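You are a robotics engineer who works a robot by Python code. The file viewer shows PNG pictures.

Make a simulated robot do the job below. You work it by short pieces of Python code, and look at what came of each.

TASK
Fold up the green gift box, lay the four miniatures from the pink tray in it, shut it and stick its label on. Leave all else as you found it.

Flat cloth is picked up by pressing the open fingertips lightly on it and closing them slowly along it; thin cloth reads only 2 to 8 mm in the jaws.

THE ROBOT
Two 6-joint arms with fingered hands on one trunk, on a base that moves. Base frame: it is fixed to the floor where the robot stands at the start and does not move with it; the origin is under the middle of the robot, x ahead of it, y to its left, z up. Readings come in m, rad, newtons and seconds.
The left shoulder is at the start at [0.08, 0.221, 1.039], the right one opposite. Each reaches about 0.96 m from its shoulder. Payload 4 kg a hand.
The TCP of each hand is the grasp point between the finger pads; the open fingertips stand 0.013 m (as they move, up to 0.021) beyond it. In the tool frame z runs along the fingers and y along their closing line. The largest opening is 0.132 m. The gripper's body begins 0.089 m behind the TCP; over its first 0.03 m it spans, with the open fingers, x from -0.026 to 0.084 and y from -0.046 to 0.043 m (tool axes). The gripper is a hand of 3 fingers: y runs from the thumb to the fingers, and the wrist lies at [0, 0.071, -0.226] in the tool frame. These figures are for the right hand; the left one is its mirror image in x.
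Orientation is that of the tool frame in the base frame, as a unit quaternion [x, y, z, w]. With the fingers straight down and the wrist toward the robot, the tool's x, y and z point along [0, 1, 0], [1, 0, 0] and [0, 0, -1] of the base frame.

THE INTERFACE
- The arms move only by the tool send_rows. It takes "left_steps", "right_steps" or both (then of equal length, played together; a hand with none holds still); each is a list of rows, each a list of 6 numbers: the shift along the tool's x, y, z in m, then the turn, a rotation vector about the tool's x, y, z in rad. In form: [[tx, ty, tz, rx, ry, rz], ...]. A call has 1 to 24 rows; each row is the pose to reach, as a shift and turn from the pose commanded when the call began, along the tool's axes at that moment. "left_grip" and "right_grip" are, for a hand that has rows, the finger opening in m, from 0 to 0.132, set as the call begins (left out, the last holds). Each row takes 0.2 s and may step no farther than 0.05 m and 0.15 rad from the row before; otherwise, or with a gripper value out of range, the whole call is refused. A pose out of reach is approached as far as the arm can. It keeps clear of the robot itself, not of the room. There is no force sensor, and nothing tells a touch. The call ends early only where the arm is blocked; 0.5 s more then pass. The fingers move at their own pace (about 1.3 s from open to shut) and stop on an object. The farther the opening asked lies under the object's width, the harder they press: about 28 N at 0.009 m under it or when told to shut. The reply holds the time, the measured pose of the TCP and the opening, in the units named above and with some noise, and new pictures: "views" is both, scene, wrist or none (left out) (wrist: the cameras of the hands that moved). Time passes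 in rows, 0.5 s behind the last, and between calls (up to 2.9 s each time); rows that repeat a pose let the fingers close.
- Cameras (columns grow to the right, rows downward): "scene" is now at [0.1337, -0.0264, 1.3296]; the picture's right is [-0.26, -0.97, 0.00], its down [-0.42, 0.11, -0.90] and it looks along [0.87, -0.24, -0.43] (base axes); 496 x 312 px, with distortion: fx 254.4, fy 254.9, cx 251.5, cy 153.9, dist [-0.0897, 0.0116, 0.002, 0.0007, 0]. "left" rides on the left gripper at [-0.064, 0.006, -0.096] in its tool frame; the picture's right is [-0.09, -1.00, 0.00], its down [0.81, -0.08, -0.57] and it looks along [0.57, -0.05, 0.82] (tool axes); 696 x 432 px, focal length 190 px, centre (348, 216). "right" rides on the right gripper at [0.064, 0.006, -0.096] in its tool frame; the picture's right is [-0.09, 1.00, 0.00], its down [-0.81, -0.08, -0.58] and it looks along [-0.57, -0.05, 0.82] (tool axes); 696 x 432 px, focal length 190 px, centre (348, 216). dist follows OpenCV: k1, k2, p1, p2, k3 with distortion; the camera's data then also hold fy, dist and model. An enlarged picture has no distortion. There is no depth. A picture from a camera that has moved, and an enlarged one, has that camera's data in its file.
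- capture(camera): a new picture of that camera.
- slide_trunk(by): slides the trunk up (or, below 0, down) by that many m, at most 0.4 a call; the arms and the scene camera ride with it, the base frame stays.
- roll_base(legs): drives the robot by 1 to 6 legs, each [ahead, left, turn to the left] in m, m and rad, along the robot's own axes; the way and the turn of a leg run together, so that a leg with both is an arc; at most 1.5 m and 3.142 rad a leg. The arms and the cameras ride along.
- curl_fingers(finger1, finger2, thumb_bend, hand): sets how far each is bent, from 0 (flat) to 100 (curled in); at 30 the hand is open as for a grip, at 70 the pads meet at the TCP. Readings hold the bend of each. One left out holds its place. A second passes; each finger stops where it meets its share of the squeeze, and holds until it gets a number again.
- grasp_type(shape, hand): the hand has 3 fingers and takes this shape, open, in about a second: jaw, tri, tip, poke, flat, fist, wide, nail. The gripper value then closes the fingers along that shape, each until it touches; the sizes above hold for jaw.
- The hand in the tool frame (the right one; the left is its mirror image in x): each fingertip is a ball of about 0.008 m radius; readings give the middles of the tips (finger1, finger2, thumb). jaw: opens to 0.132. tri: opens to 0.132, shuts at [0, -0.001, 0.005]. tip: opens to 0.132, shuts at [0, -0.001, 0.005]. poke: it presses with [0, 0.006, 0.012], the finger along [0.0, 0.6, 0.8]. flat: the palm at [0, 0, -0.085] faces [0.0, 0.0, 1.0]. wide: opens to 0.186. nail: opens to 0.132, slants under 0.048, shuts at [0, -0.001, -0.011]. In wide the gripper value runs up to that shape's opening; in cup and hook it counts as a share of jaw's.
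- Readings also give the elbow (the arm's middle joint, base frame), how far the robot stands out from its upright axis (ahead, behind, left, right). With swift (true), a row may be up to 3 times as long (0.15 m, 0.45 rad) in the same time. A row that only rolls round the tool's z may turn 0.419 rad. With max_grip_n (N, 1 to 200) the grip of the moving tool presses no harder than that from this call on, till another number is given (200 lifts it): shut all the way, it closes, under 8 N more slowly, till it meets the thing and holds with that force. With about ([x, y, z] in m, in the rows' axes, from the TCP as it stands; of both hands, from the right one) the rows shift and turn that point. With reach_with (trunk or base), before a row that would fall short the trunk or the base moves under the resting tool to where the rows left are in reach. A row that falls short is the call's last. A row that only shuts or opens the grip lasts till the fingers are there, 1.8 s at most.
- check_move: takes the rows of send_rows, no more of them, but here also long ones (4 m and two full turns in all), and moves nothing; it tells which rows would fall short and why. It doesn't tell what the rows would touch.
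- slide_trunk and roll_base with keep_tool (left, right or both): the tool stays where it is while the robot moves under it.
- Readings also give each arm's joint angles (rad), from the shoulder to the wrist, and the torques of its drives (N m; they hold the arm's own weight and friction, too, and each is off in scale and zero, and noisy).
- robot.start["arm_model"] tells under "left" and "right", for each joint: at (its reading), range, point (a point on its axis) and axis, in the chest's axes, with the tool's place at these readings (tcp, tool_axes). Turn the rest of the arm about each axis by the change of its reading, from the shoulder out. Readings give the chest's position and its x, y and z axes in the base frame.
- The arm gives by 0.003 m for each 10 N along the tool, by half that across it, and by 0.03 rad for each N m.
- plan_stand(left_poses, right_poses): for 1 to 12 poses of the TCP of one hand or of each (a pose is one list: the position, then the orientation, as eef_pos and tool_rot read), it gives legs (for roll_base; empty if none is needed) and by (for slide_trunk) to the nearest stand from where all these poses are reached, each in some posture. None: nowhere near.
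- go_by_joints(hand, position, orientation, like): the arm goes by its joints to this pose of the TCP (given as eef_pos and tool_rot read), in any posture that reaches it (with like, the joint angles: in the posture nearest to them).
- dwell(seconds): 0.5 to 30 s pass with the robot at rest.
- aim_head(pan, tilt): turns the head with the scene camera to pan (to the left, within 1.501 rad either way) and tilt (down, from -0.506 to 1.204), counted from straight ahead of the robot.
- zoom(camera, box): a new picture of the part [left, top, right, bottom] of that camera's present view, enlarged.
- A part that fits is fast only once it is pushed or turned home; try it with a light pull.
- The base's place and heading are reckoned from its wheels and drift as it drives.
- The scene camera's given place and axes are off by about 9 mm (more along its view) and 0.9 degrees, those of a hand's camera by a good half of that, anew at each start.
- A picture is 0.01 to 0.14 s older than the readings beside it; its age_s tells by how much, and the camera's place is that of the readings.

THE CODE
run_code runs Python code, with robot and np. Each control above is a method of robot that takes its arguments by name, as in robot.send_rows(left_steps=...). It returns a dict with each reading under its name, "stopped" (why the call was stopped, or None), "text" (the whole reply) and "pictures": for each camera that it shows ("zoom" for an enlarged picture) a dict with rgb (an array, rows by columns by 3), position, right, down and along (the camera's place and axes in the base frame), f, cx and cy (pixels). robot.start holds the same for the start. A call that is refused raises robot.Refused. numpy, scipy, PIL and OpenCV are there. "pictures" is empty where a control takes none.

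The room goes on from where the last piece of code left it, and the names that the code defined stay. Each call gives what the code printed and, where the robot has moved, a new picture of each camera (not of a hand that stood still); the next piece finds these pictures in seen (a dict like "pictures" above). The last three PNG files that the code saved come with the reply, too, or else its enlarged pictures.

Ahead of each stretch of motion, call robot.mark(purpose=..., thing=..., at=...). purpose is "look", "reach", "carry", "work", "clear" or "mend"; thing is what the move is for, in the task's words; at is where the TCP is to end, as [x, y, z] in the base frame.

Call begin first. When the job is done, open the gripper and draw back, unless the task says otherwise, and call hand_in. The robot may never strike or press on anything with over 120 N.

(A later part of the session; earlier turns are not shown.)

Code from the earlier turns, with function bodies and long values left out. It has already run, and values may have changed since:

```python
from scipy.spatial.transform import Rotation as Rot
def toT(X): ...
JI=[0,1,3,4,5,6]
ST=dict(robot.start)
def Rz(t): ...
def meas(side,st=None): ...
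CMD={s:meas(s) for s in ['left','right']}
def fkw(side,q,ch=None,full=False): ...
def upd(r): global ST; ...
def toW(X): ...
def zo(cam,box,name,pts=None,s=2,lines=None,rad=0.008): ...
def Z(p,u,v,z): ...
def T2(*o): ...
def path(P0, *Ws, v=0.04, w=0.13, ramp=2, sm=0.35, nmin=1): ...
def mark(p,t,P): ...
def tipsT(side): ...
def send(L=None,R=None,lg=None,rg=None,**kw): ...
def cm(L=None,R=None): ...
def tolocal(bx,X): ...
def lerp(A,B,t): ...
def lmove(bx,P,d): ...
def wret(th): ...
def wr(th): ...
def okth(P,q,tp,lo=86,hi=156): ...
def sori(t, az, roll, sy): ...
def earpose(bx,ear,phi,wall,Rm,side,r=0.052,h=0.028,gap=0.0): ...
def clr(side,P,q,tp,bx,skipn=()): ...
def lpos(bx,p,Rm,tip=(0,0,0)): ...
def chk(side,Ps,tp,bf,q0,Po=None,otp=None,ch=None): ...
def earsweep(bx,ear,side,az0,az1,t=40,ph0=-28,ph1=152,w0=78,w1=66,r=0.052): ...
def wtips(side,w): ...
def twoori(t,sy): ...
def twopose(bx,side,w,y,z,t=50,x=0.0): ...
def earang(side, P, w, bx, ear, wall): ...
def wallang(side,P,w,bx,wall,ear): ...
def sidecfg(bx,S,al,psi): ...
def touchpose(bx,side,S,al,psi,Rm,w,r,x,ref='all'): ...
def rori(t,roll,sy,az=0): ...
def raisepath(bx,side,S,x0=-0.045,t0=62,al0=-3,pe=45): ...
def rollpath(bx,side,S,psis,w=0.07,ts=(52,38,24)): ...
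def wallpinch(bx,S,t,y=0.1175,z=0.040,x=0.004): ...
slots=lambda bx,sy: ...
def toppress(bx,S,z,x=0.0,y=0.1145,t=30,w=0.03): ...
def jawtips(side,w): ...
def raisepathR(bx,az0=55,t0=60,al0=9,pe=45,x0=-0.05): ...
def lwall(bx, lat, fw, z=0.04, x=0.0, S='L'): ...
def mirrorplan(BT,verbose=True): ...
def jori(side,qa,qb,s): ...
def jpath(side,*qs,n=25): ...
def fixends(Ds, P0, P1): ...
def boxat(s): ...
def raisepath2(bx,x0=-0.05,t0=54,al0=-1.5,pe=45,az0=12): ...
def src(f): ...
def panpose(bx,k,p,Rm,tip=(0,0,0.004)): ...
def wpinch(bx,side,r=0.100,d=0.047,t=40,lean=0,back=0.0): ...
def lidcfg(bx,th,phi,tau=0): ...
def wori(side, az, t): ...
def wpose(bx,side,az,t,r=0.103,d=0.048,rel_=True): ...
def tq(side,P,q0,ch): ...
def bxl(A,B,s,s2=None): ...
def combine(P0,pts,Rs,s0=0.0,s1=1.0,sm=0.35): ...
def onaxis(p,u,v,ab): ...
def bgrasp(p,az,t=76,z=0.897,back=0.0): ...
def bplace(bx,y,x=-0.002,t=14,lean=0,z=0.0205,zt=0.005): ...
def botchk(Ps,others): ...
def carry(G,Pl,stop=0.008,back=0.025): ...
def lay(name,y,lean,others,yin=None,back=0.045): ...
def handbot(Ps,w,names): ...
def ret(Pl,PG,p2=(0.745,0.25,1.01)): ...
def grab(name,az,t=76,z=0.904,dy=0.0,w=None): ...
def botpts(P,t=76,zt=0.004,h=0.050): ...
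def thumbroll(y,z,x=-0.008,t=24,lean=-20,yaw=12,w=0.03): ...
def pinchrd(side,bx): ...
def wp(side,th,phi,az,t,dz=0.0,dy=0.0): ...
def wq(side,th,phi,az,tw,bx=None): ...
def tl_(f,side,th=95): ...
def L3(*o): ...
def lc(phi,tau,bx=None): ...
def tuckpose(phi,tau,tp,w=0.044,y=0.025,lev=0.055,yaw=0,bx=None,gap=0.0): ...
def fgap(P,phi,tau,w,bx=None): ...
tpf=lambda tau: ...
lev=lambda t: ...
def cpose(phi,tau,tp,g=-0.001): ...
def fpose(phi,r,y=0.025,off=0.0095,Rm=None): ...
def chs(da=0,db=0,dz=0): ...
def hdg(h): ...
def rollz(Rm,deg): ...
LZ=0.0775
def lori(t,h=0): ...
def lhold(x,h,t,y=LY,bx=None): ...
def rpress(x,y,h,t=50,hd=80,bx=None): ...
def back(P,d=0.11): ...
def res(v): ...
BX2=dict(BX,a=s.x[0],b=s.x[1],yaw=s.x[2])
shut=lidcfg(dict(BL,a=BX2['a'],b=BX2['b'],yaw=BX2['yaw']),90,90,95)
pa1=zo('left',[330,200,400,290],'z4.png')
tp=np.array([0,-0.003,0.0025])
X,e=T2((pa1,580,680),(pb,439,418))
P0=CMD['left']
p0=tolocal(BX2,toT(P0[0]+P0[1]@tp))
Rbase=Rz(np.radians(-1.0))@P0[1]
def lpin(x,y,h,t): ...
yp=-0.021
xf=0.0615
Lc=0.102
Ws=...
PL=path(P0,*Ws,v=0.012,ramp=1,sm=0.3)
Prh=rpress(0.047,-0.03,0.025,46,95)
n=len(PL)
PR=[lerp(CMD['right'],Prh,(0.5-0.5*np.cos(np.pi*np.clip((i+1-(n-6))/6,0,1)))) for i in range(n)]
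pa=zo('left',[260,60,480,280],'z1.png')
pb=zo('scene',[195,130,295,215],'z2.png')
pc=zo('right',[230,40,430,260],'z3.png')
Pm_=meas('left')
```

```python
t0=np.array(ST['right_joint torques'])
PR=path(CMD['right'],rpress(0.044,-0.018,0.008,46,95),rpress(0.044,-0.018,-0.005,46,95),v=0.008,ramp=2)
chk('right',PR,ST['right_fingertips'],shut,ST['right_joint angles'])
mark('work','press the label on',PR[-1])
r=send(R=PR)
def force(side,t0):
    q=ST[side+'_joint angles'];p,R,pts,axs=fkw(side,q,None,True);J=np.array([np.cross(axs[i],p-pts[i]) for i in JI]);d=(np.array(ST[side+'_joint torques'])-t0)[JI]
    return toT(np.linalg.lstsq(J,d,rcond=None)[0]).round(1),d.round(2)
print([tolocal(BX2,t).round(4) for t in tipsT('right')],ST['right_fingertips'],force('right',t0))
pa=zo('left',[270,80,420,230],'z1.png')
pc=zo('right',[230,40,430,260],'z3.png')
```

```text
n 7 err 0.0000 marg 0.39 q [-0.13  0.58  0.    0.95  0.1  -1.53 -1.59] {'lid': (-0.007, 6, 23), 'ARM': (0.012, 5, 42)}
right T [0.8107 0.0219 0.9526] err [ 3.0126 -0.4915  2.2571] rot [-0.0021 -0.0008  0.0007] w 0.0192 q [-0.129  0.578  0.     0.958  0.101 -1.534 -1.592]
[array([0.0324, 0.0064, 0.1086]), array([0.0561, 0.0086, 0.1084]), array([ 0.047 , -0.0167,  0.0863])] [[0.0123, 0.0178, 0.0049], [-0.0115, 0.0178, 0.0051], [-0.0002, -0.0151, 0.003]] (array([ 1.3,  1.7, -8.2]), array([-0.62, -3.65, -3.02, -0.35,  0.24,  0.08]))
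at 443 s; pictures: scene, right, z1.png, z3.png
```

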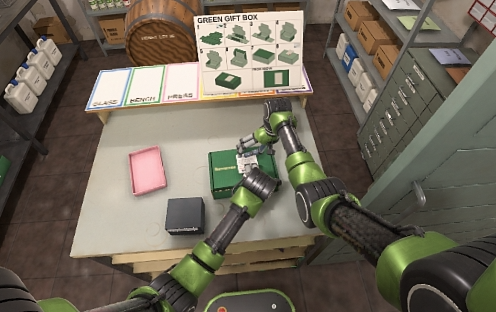

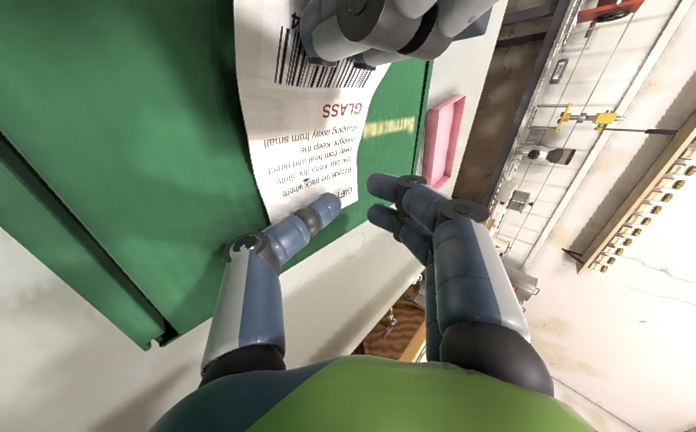

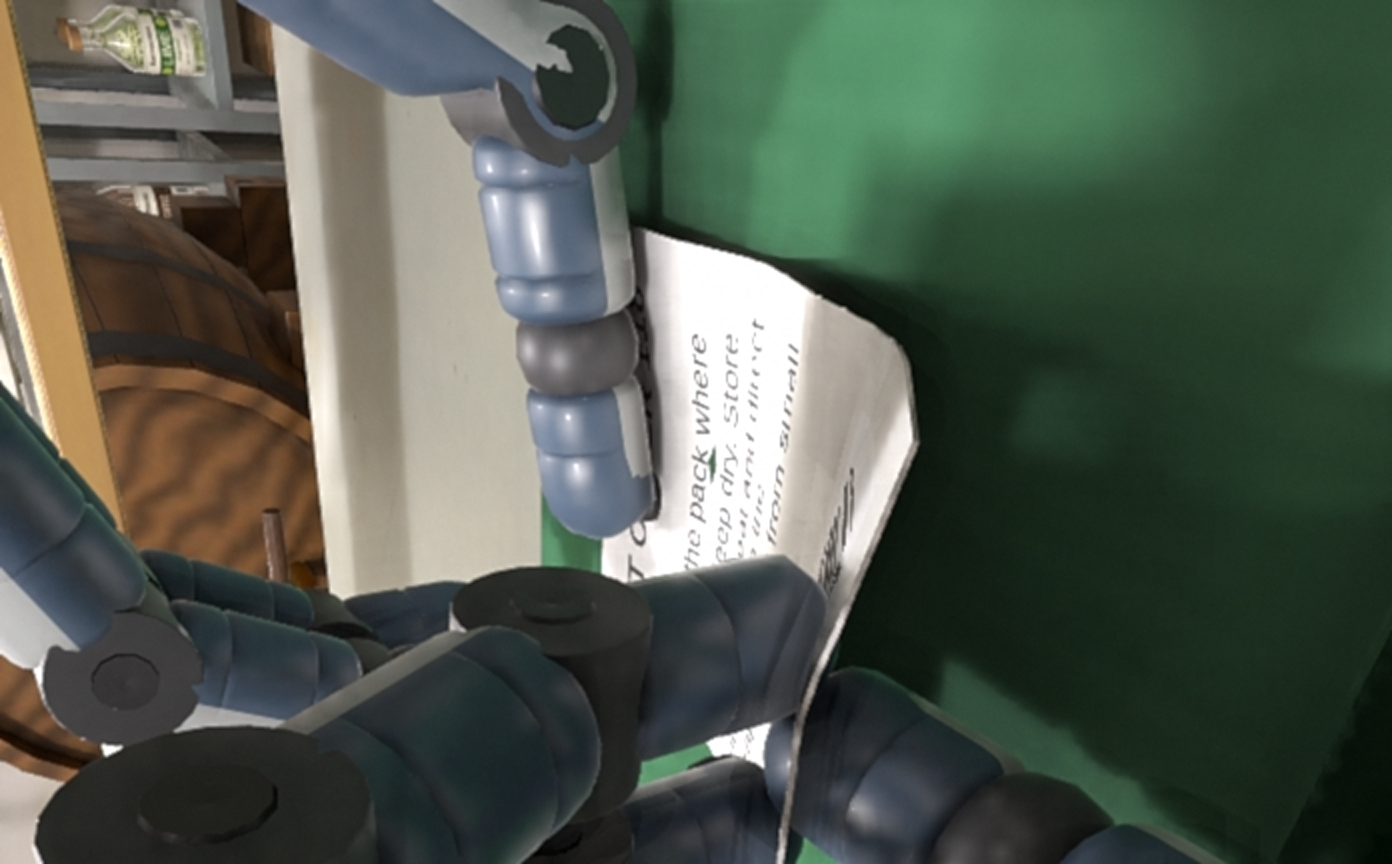

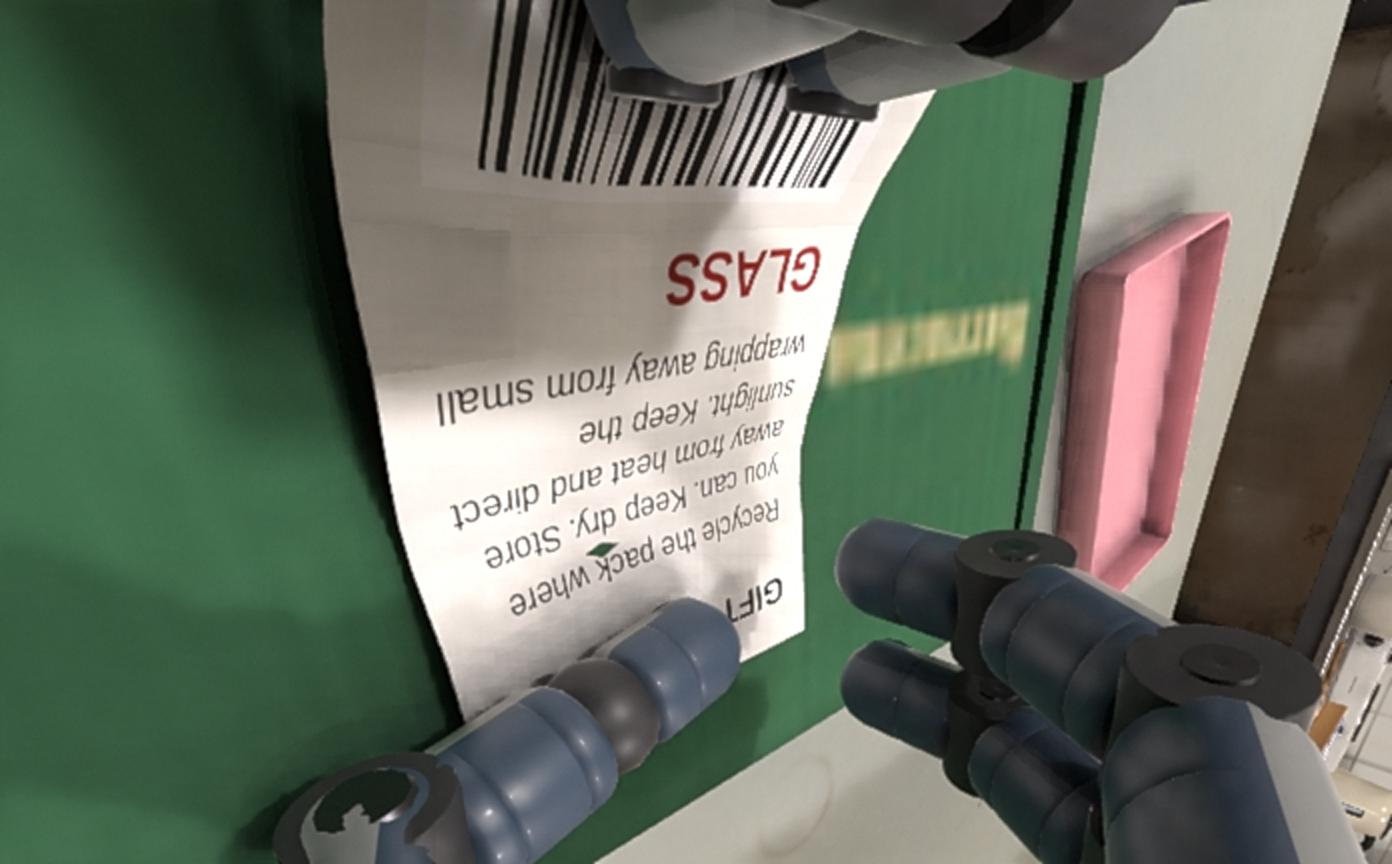

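```python
P0=CMD['left'];PLr0=P0
PL=[lmove(BX2,P0,d) for d in ([0,0,0.002],[-0.003,0,0.003],[-0.008,0,0.003],[-0.012,0,0.003])]
chk('left',PL,jawtips('left',0.014),shut,ST['left_joint angles'])
mark('clear','label',PL[-1])
r=send(L=PL,lg=0.012)
pa=zo('left',[290,100,440,280],'z1.png')
pc=zo('right',[200,0,430,240],'z3.png')
pb=zo('scene',[195,130,295,215],'z2.png')
```

```text
n 4 err 0.0000 marg 0.51 q [-0.73  0.1   0.    1.61 -0.21 -1.5   0.76] {'F': (0.007, 0, 19), 'lid': (0.008, 0, 21), 'tuck': (0.009, 0, 21), 'ARM': (0.012, 0, 34)}
left T [0.7186 0.0065 0.966 ] err [ 1.8183  2.6333 -0.7735] rot [ 0.0019 -0.0081  0.0024] w 0.0112 q [-0.73   0.101  0.     1.613 -0.216 -1.497  0.768]
at 444 s; pictures: scene, left, z1.png, z3.png, z2.png
```

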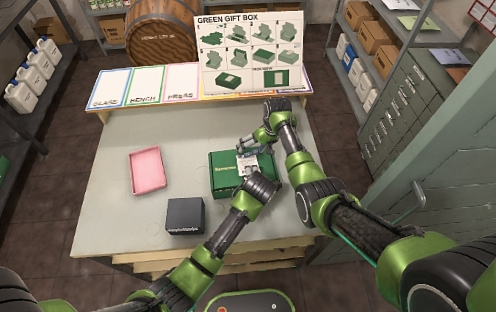

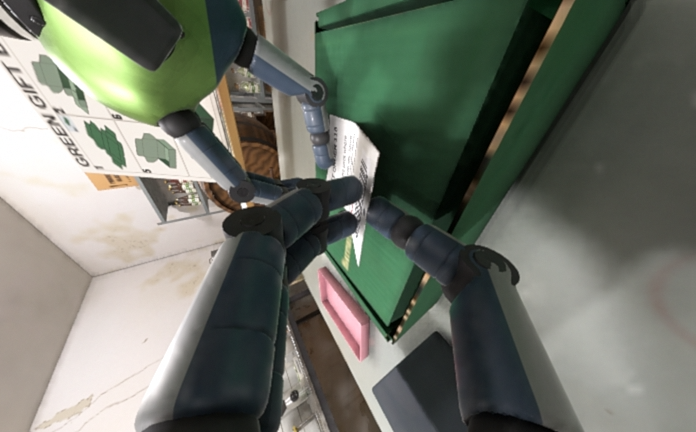

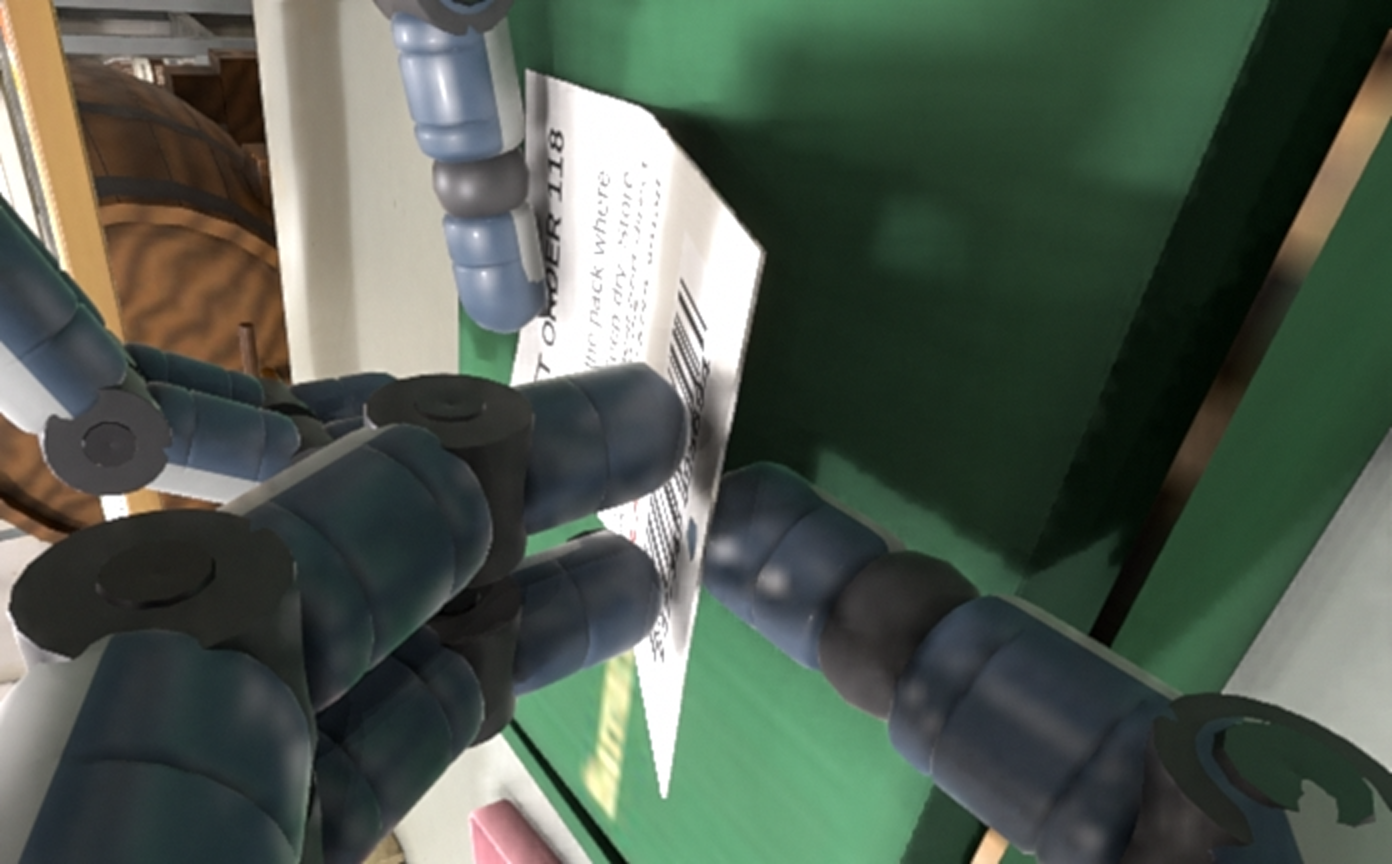

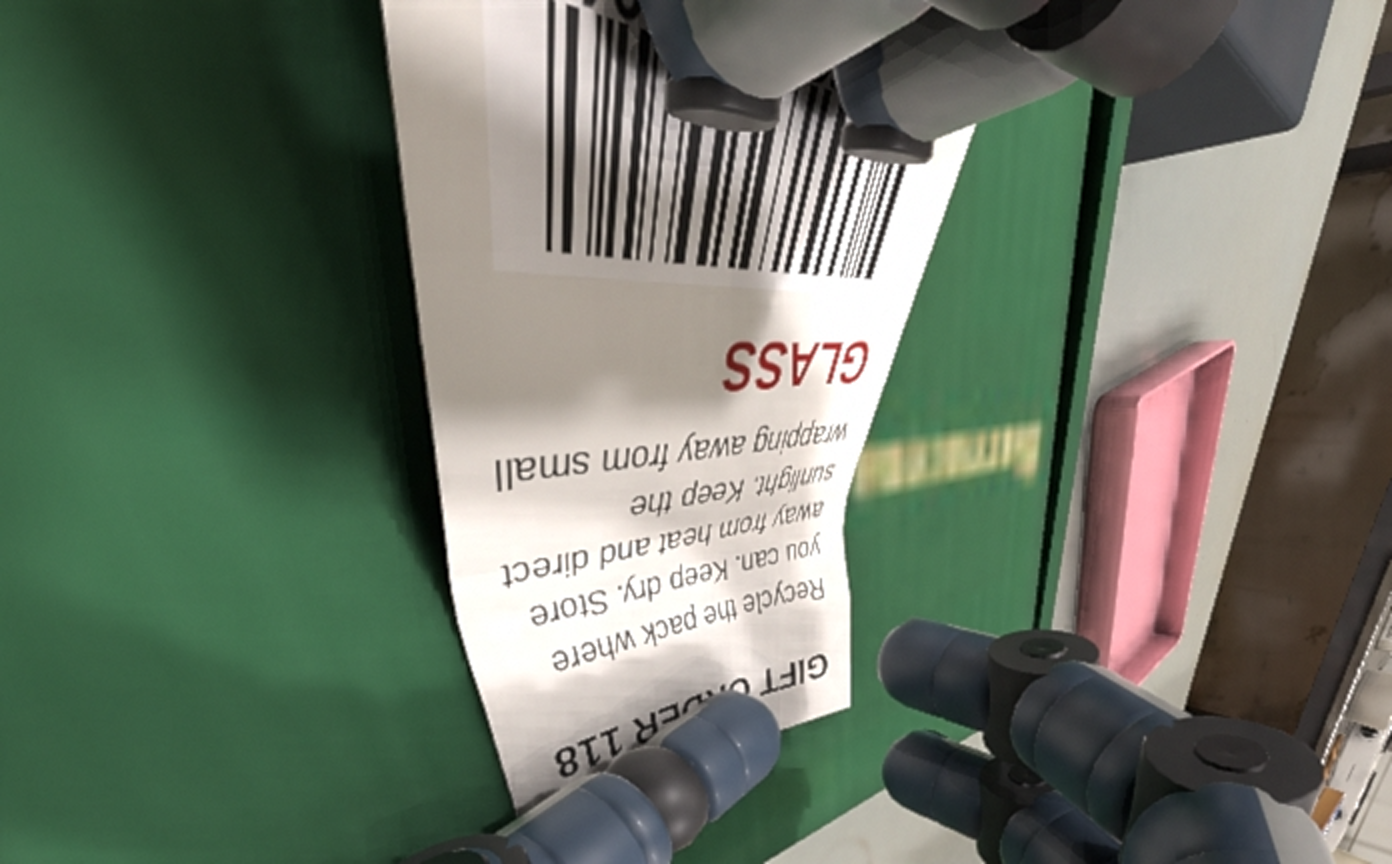

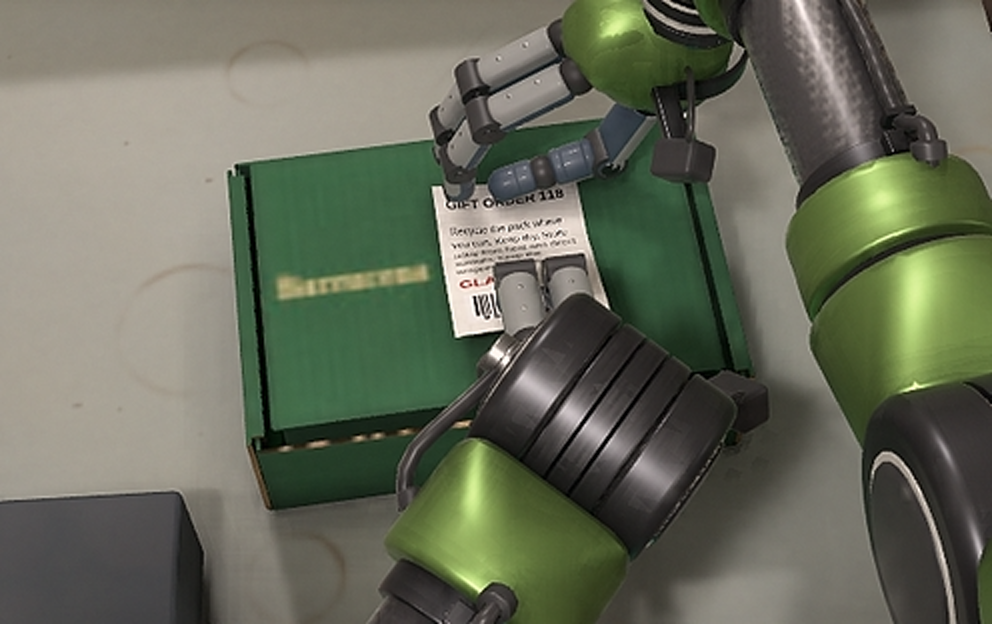

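```python
for n,o in dict(fl=((pc,851,707),(pb,432,186)),nl=((pa,665,797),(pb,456,338))).items():
    X,e=T2(*o);print(n,tolocal(BX2,X).round(4),e)
print(ST['left_fingertips'],[tolocal(BX2,t).round(4) for t in tipsT('left')],[tolocal(BX2,t).round(4) for t in tipsT('right')],ST['right_fingertips'],force('right',t0),ST['left_joint torques'])
p1=zo('left',[335,170,405,240],'z1.png')
p2=zo('left',[305,105,375,175],'z2.png')
p3=zo('right',[290,165,380,235],'z3.png')
```

```text
fl [0.0524 0.0197 0.0824] [0.0015 0.0015]
nl [-0.0559  0.0204  0.1112] [0.0004 0.0004]
[[-0.0118, 0.0056, 0.0044], [0.0117, 0.0064, 0.0026], [0.0005, -0.0136, 0.0019]] [array([-0.0402, -0.0304,  0.1149]), array([-0.041 , -0.0069,  0.1167]), array([-0.0525, -0.0178,  0.1001])] [array([0.03  , 0.0072, 0.1089]), array([0.0537, 0.0094, 0.1087]), array([ 0.0444, -0.0166,  0.0847])] [[0.0123, 0.0178, 0.0049], [-0.0115, 0.0178, 0.0051], [0.0, -0.017, 0.0038]] (array([  4.6,   0.1, -13. ]), array([ 0.97, -4.78, -3.75, -1.14,  1.04,  0.29])) [-1.63, 10.28, 0.25, 8.36, 0.24, -0.14, -0.09]
at 444 s; pictures: z1.png, z2.png, z3.png
```

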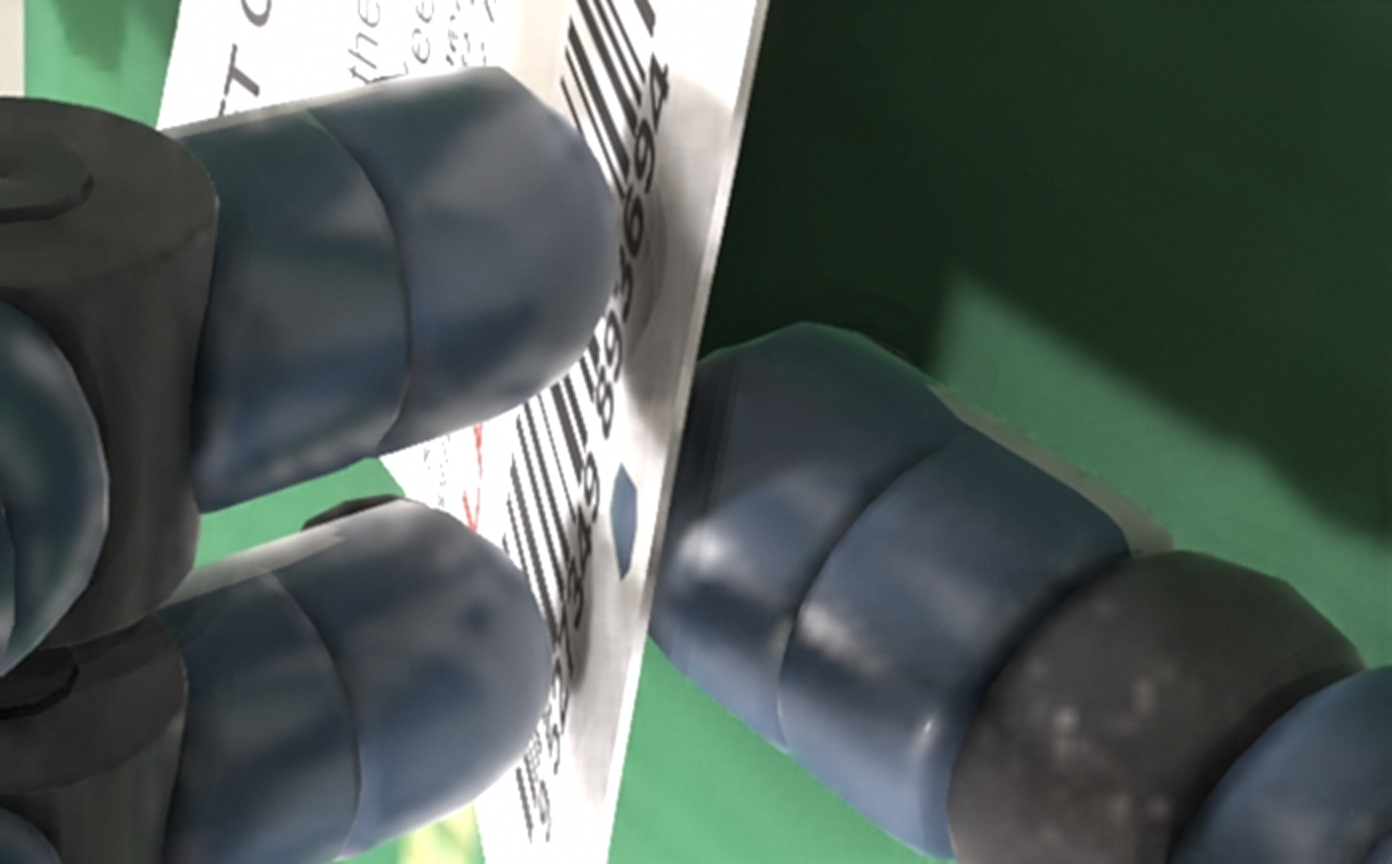

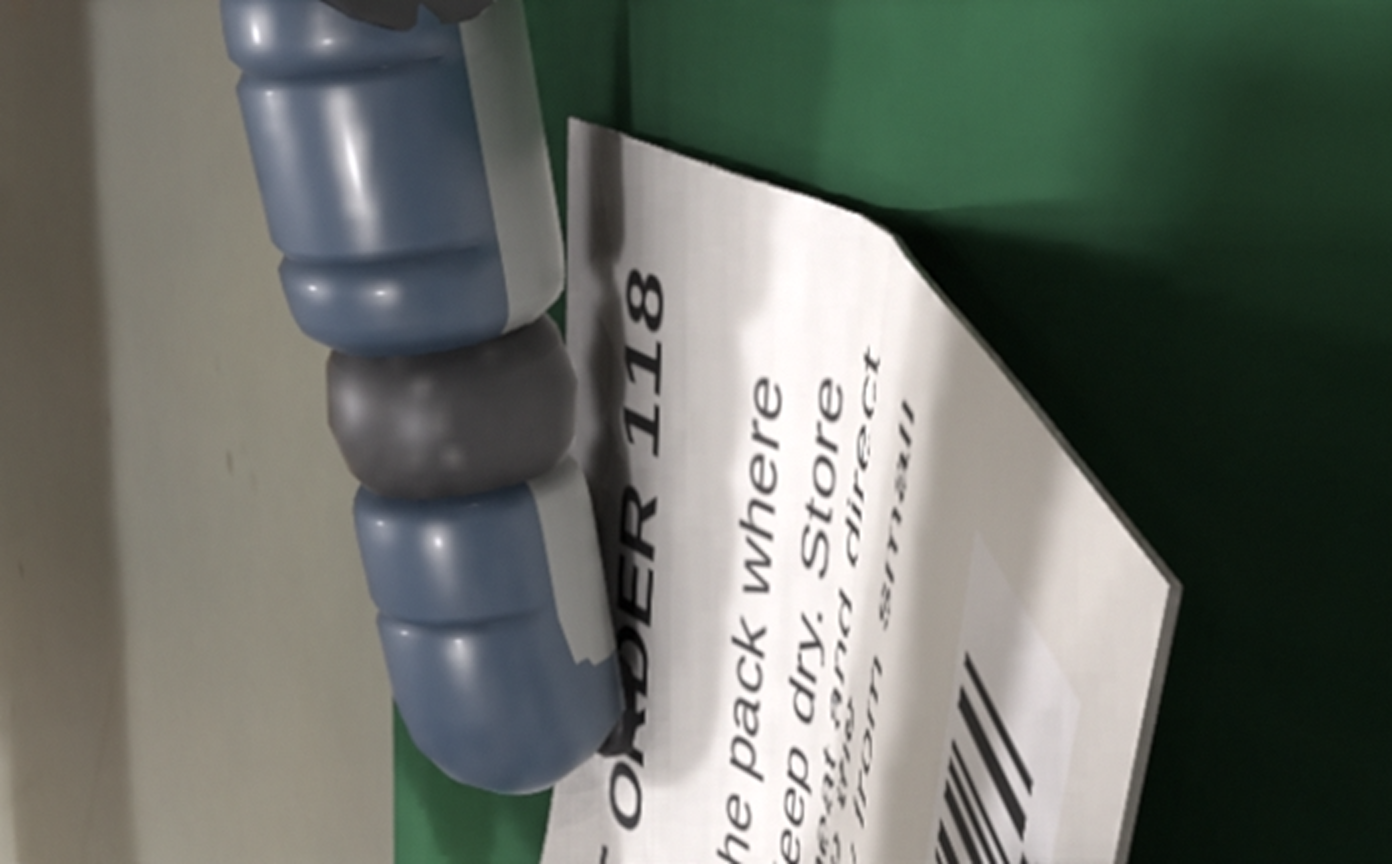

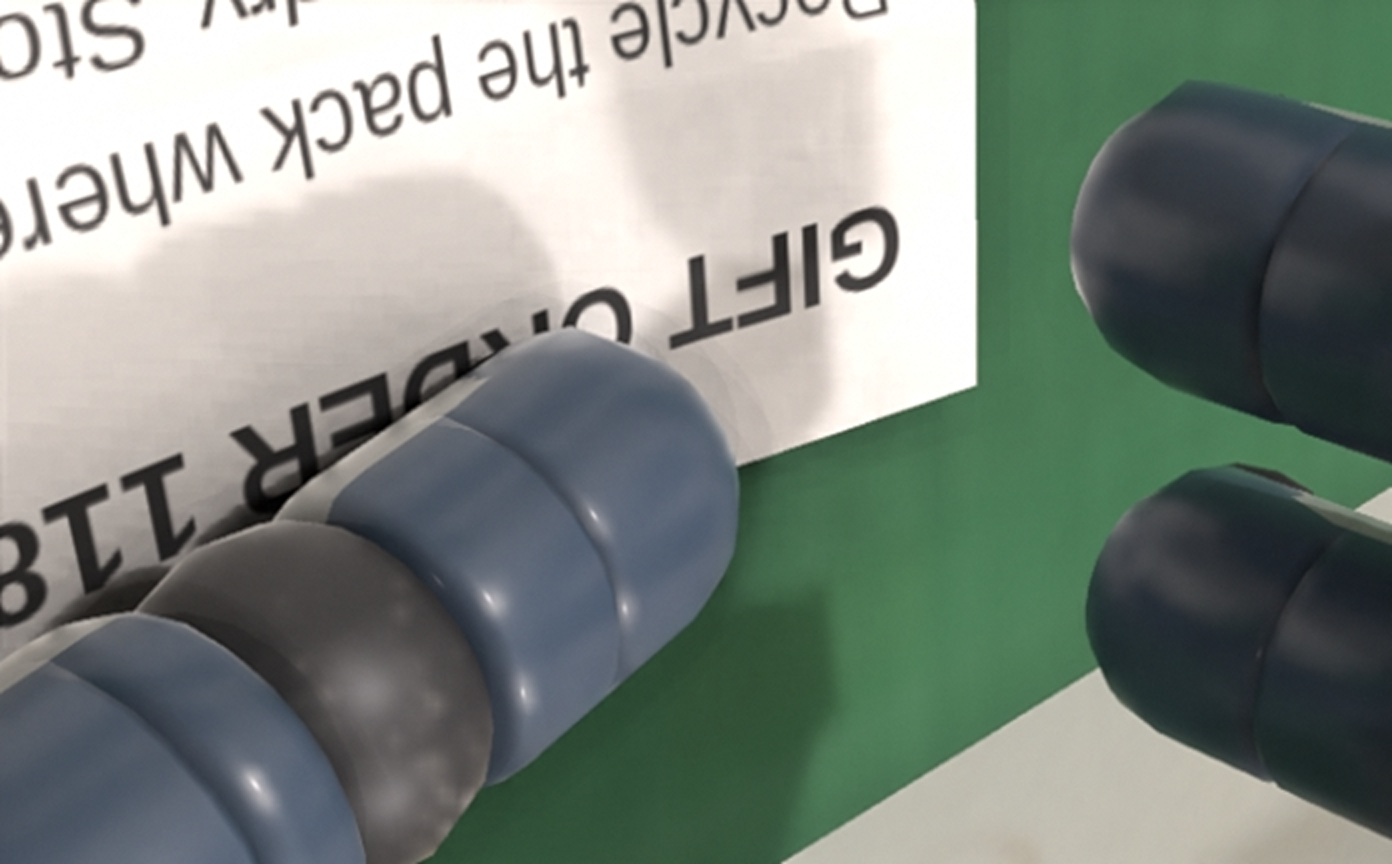

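```python
print(ST['left_bend'])
tpo=[[-0.012,0.028,0.005],[0.012,0.028,0.005],[0,-0.015,0.003]]
chk('left',[CMD['left']],tpo,shut,ST['left_joint angles'])
mark('clear','label',CMD['left'])
r=robot.curl_fingers(finger1=58,finger2=58,hand='left');upd(r)
print(ST['left_fingertips'],ST['left_bend'],[tolocal(BX2,t).round(4) for t in tipsT('left')],[tolocal(BX2,t).round(4) for t in tipsT('right')],ST['right_fingertips'],force('right',t0),ST['left_joint torques'])
pa=zo('left',[290,100,440,280],'z1.png')
pc=zo('right',[200,0,430,240],'z3.png')
p1=zo('left',[335,170,405,240],'z2.png')
```

```text
[71.0, 71.0, 65.0]
n 1 err 0.0000 marg 0.51 q [-0.73  0.1   0.    1.61 -0.21 -1.5   0.76] {'F': (0.011, 0, 20), 'lid': (0.011, 0, 22), 'tuck': (0.011, 0, 21), 'ARM': (0.016, 0, 34)}
[[-0.0122, 0.0289, 0.0059], [0.0123, 0.0291, 0.0048], [0.0, -0.0111, 0.0009]] [57.0, 57.0, 66.0] [array([-0.0279, -0.0317,  0.1349]), array([-0.0284, -0.0072,  0.1358]), array([-0.0535, -0.019 ,  0.104 ])] [array([0.0312, 0.007 , 0.1106]), array([0.0549, 0.0091, 0.1105]), array([ 0.0456, -0.0181,  0.0857])] [[0.0123, 0.0178, 0.0049], [-0.0115, 0.0178, 0.0051], [0.0001, -0.0183, 0.0034]] (array([  4. ,  -1.7, -13.7]), array([ 1.85, -5.74, -4.06, -1.45,  0.93,  0.19])) [-0.54, 10.11, 0.09, 8.28, -0.03, 0.18, -0.1]
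at 445 s; pictures: scene, left, z1.png, z3.png, z2.png
```

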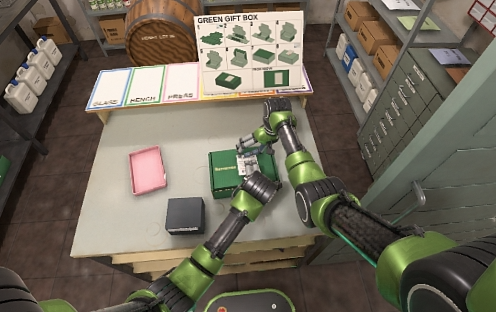

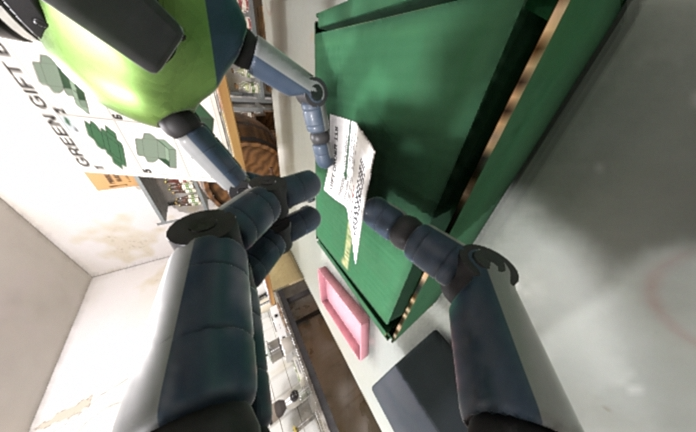

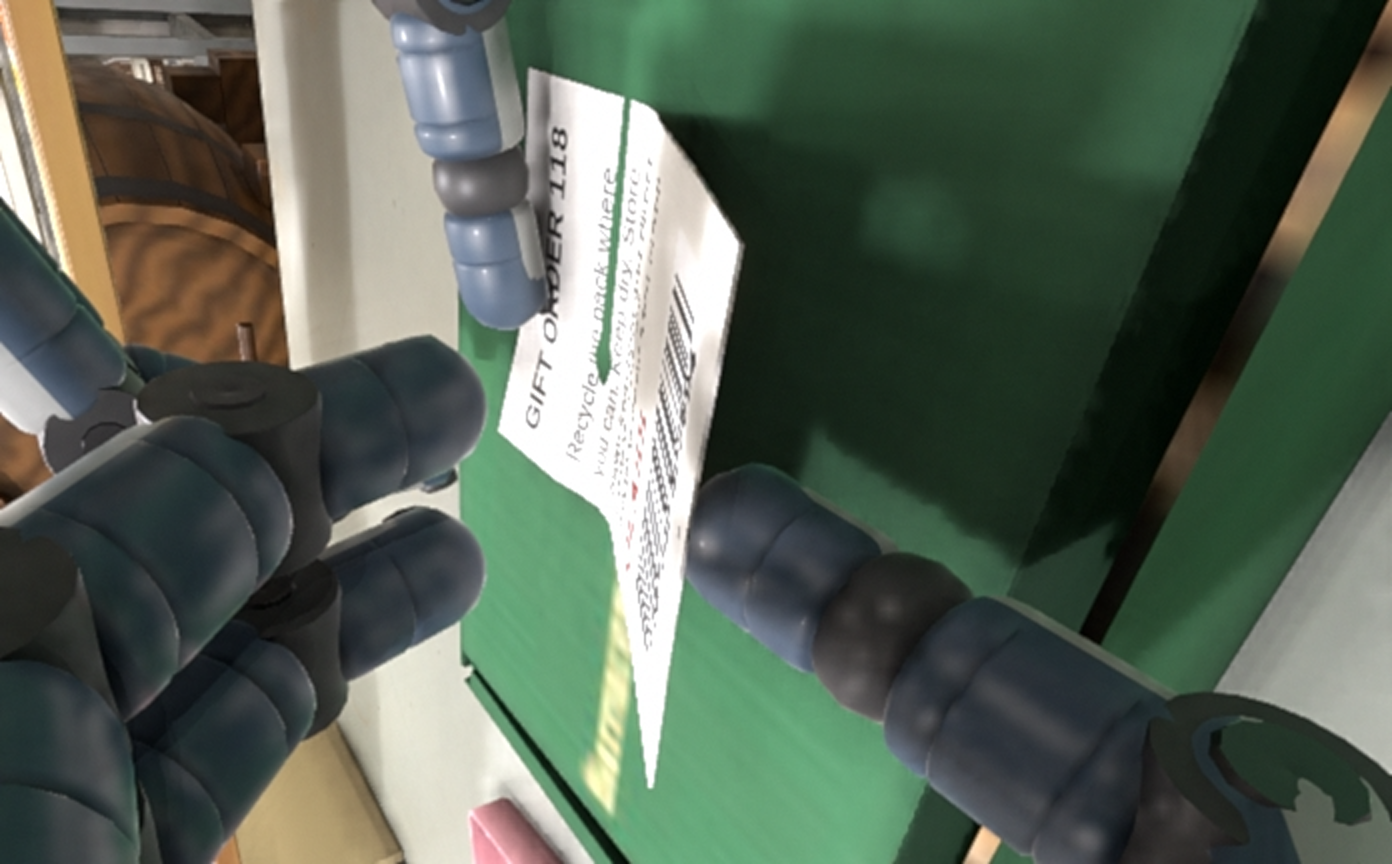

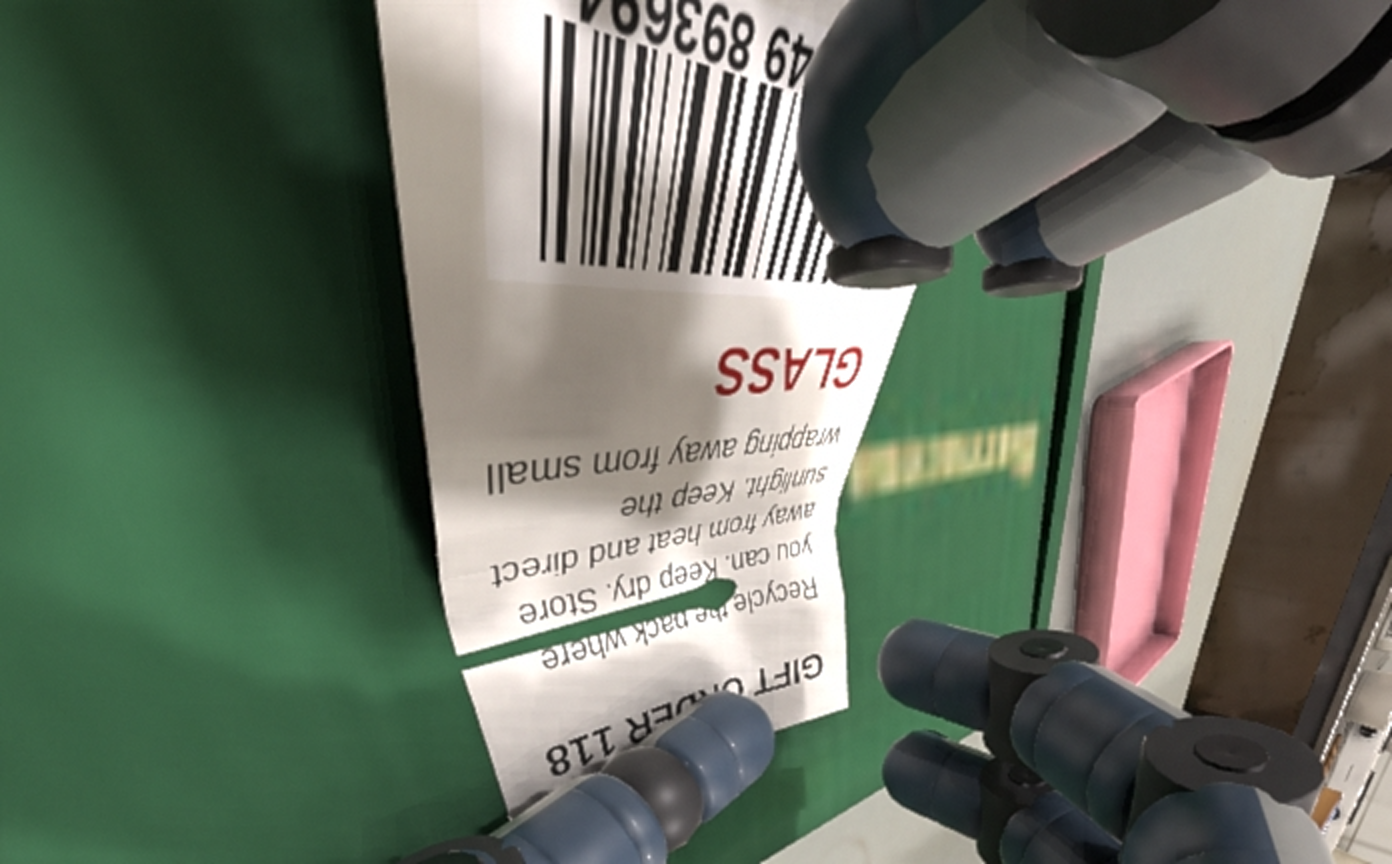

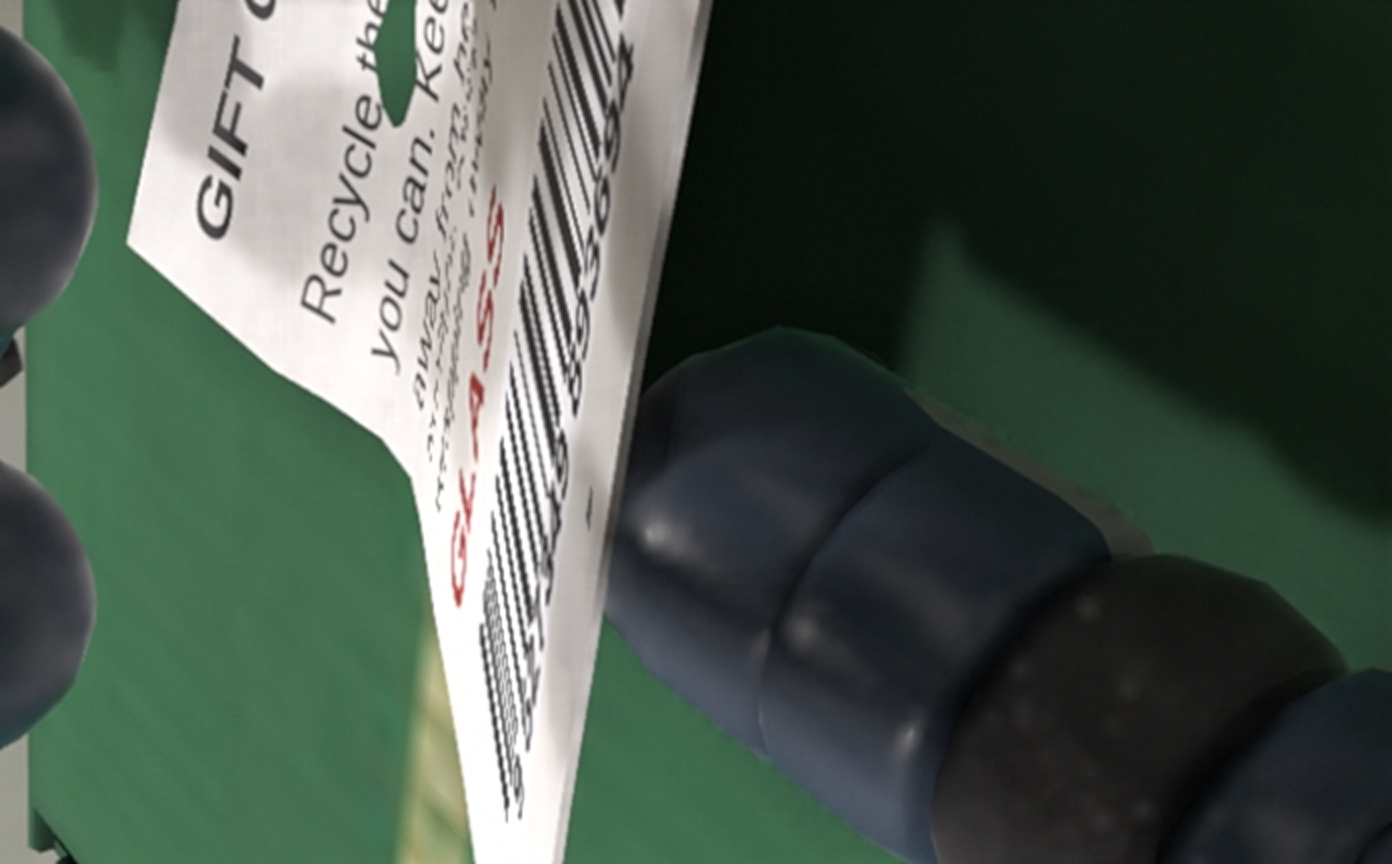

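```python
P0=CMD['left']
PL=[lmove(BX2,P0,d) for d in ([-0.003,0,-0.001],[-0.008,0,-0.003],[-0.014,0,-0.004])]
chk('left',PL,ST['left_fingertips'],shut,ST['left_joint angles'])
mark('clear','label',PL[-1])
r=send(L=PL)
print(ST['left_bend'],[tolocal(BX2,t).round(4) for t in tipsT('left')],[tolocal(BX2,t).round(4) for t in tipsT('right')],ST['right_fingertips'],force('right',t0))
pa=zo('left',[290,90,450,280],'z1.png')
pc=zo('right',[180,0,430,240],'z3.png')
pb=zo('scene',[195,130,295,215],'z2.png')
```

```text
n 3 err 0.0000 marg 0.51 q [-0.75  0.08  0.    1.63 -0.21 -1.5   0.78] {'F': (0.01, 1, 21), 'lid': (0.011, 1, 22), 'tuck': (0.011, 1, 22), 'ARM': (0.017, 0, 34)}
left T [0.7027 0.0023 0.9636] err [-0.0527 -0.7941  0.8265] rot [ 0.003  -0.005   0.0012] w 0.0262 q [-0.757  0.077  0.     1.634 -0.222 -1.501  0.796]
[57.0, 57.0, 66.0] [array([-0.0425, -0.0344,  0.1313]), array([-0.0429, -0.0099,  0.1322]), array([-0.0686, -0.0218,  0.1011])] [array([0.0309, 0.0086, 0.1118]), array([0.0546, 0.0108, 0.1117]), array([ 0.0461, -0.0161,  0.085 ])] [[0.0123, 0.0178, 0.0049], [-0.0115, 0.0178, 0.0051], [-0.0006, -0.0195, 0.0049]] (array([  3.2,  -1.3, -15.7]), array([ 1.58, -7.28, -5.06, -1.38,  0.79,  0.12]))
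at 447 s; pictures: scene, left, z1.png, z3.png, z2.png
```

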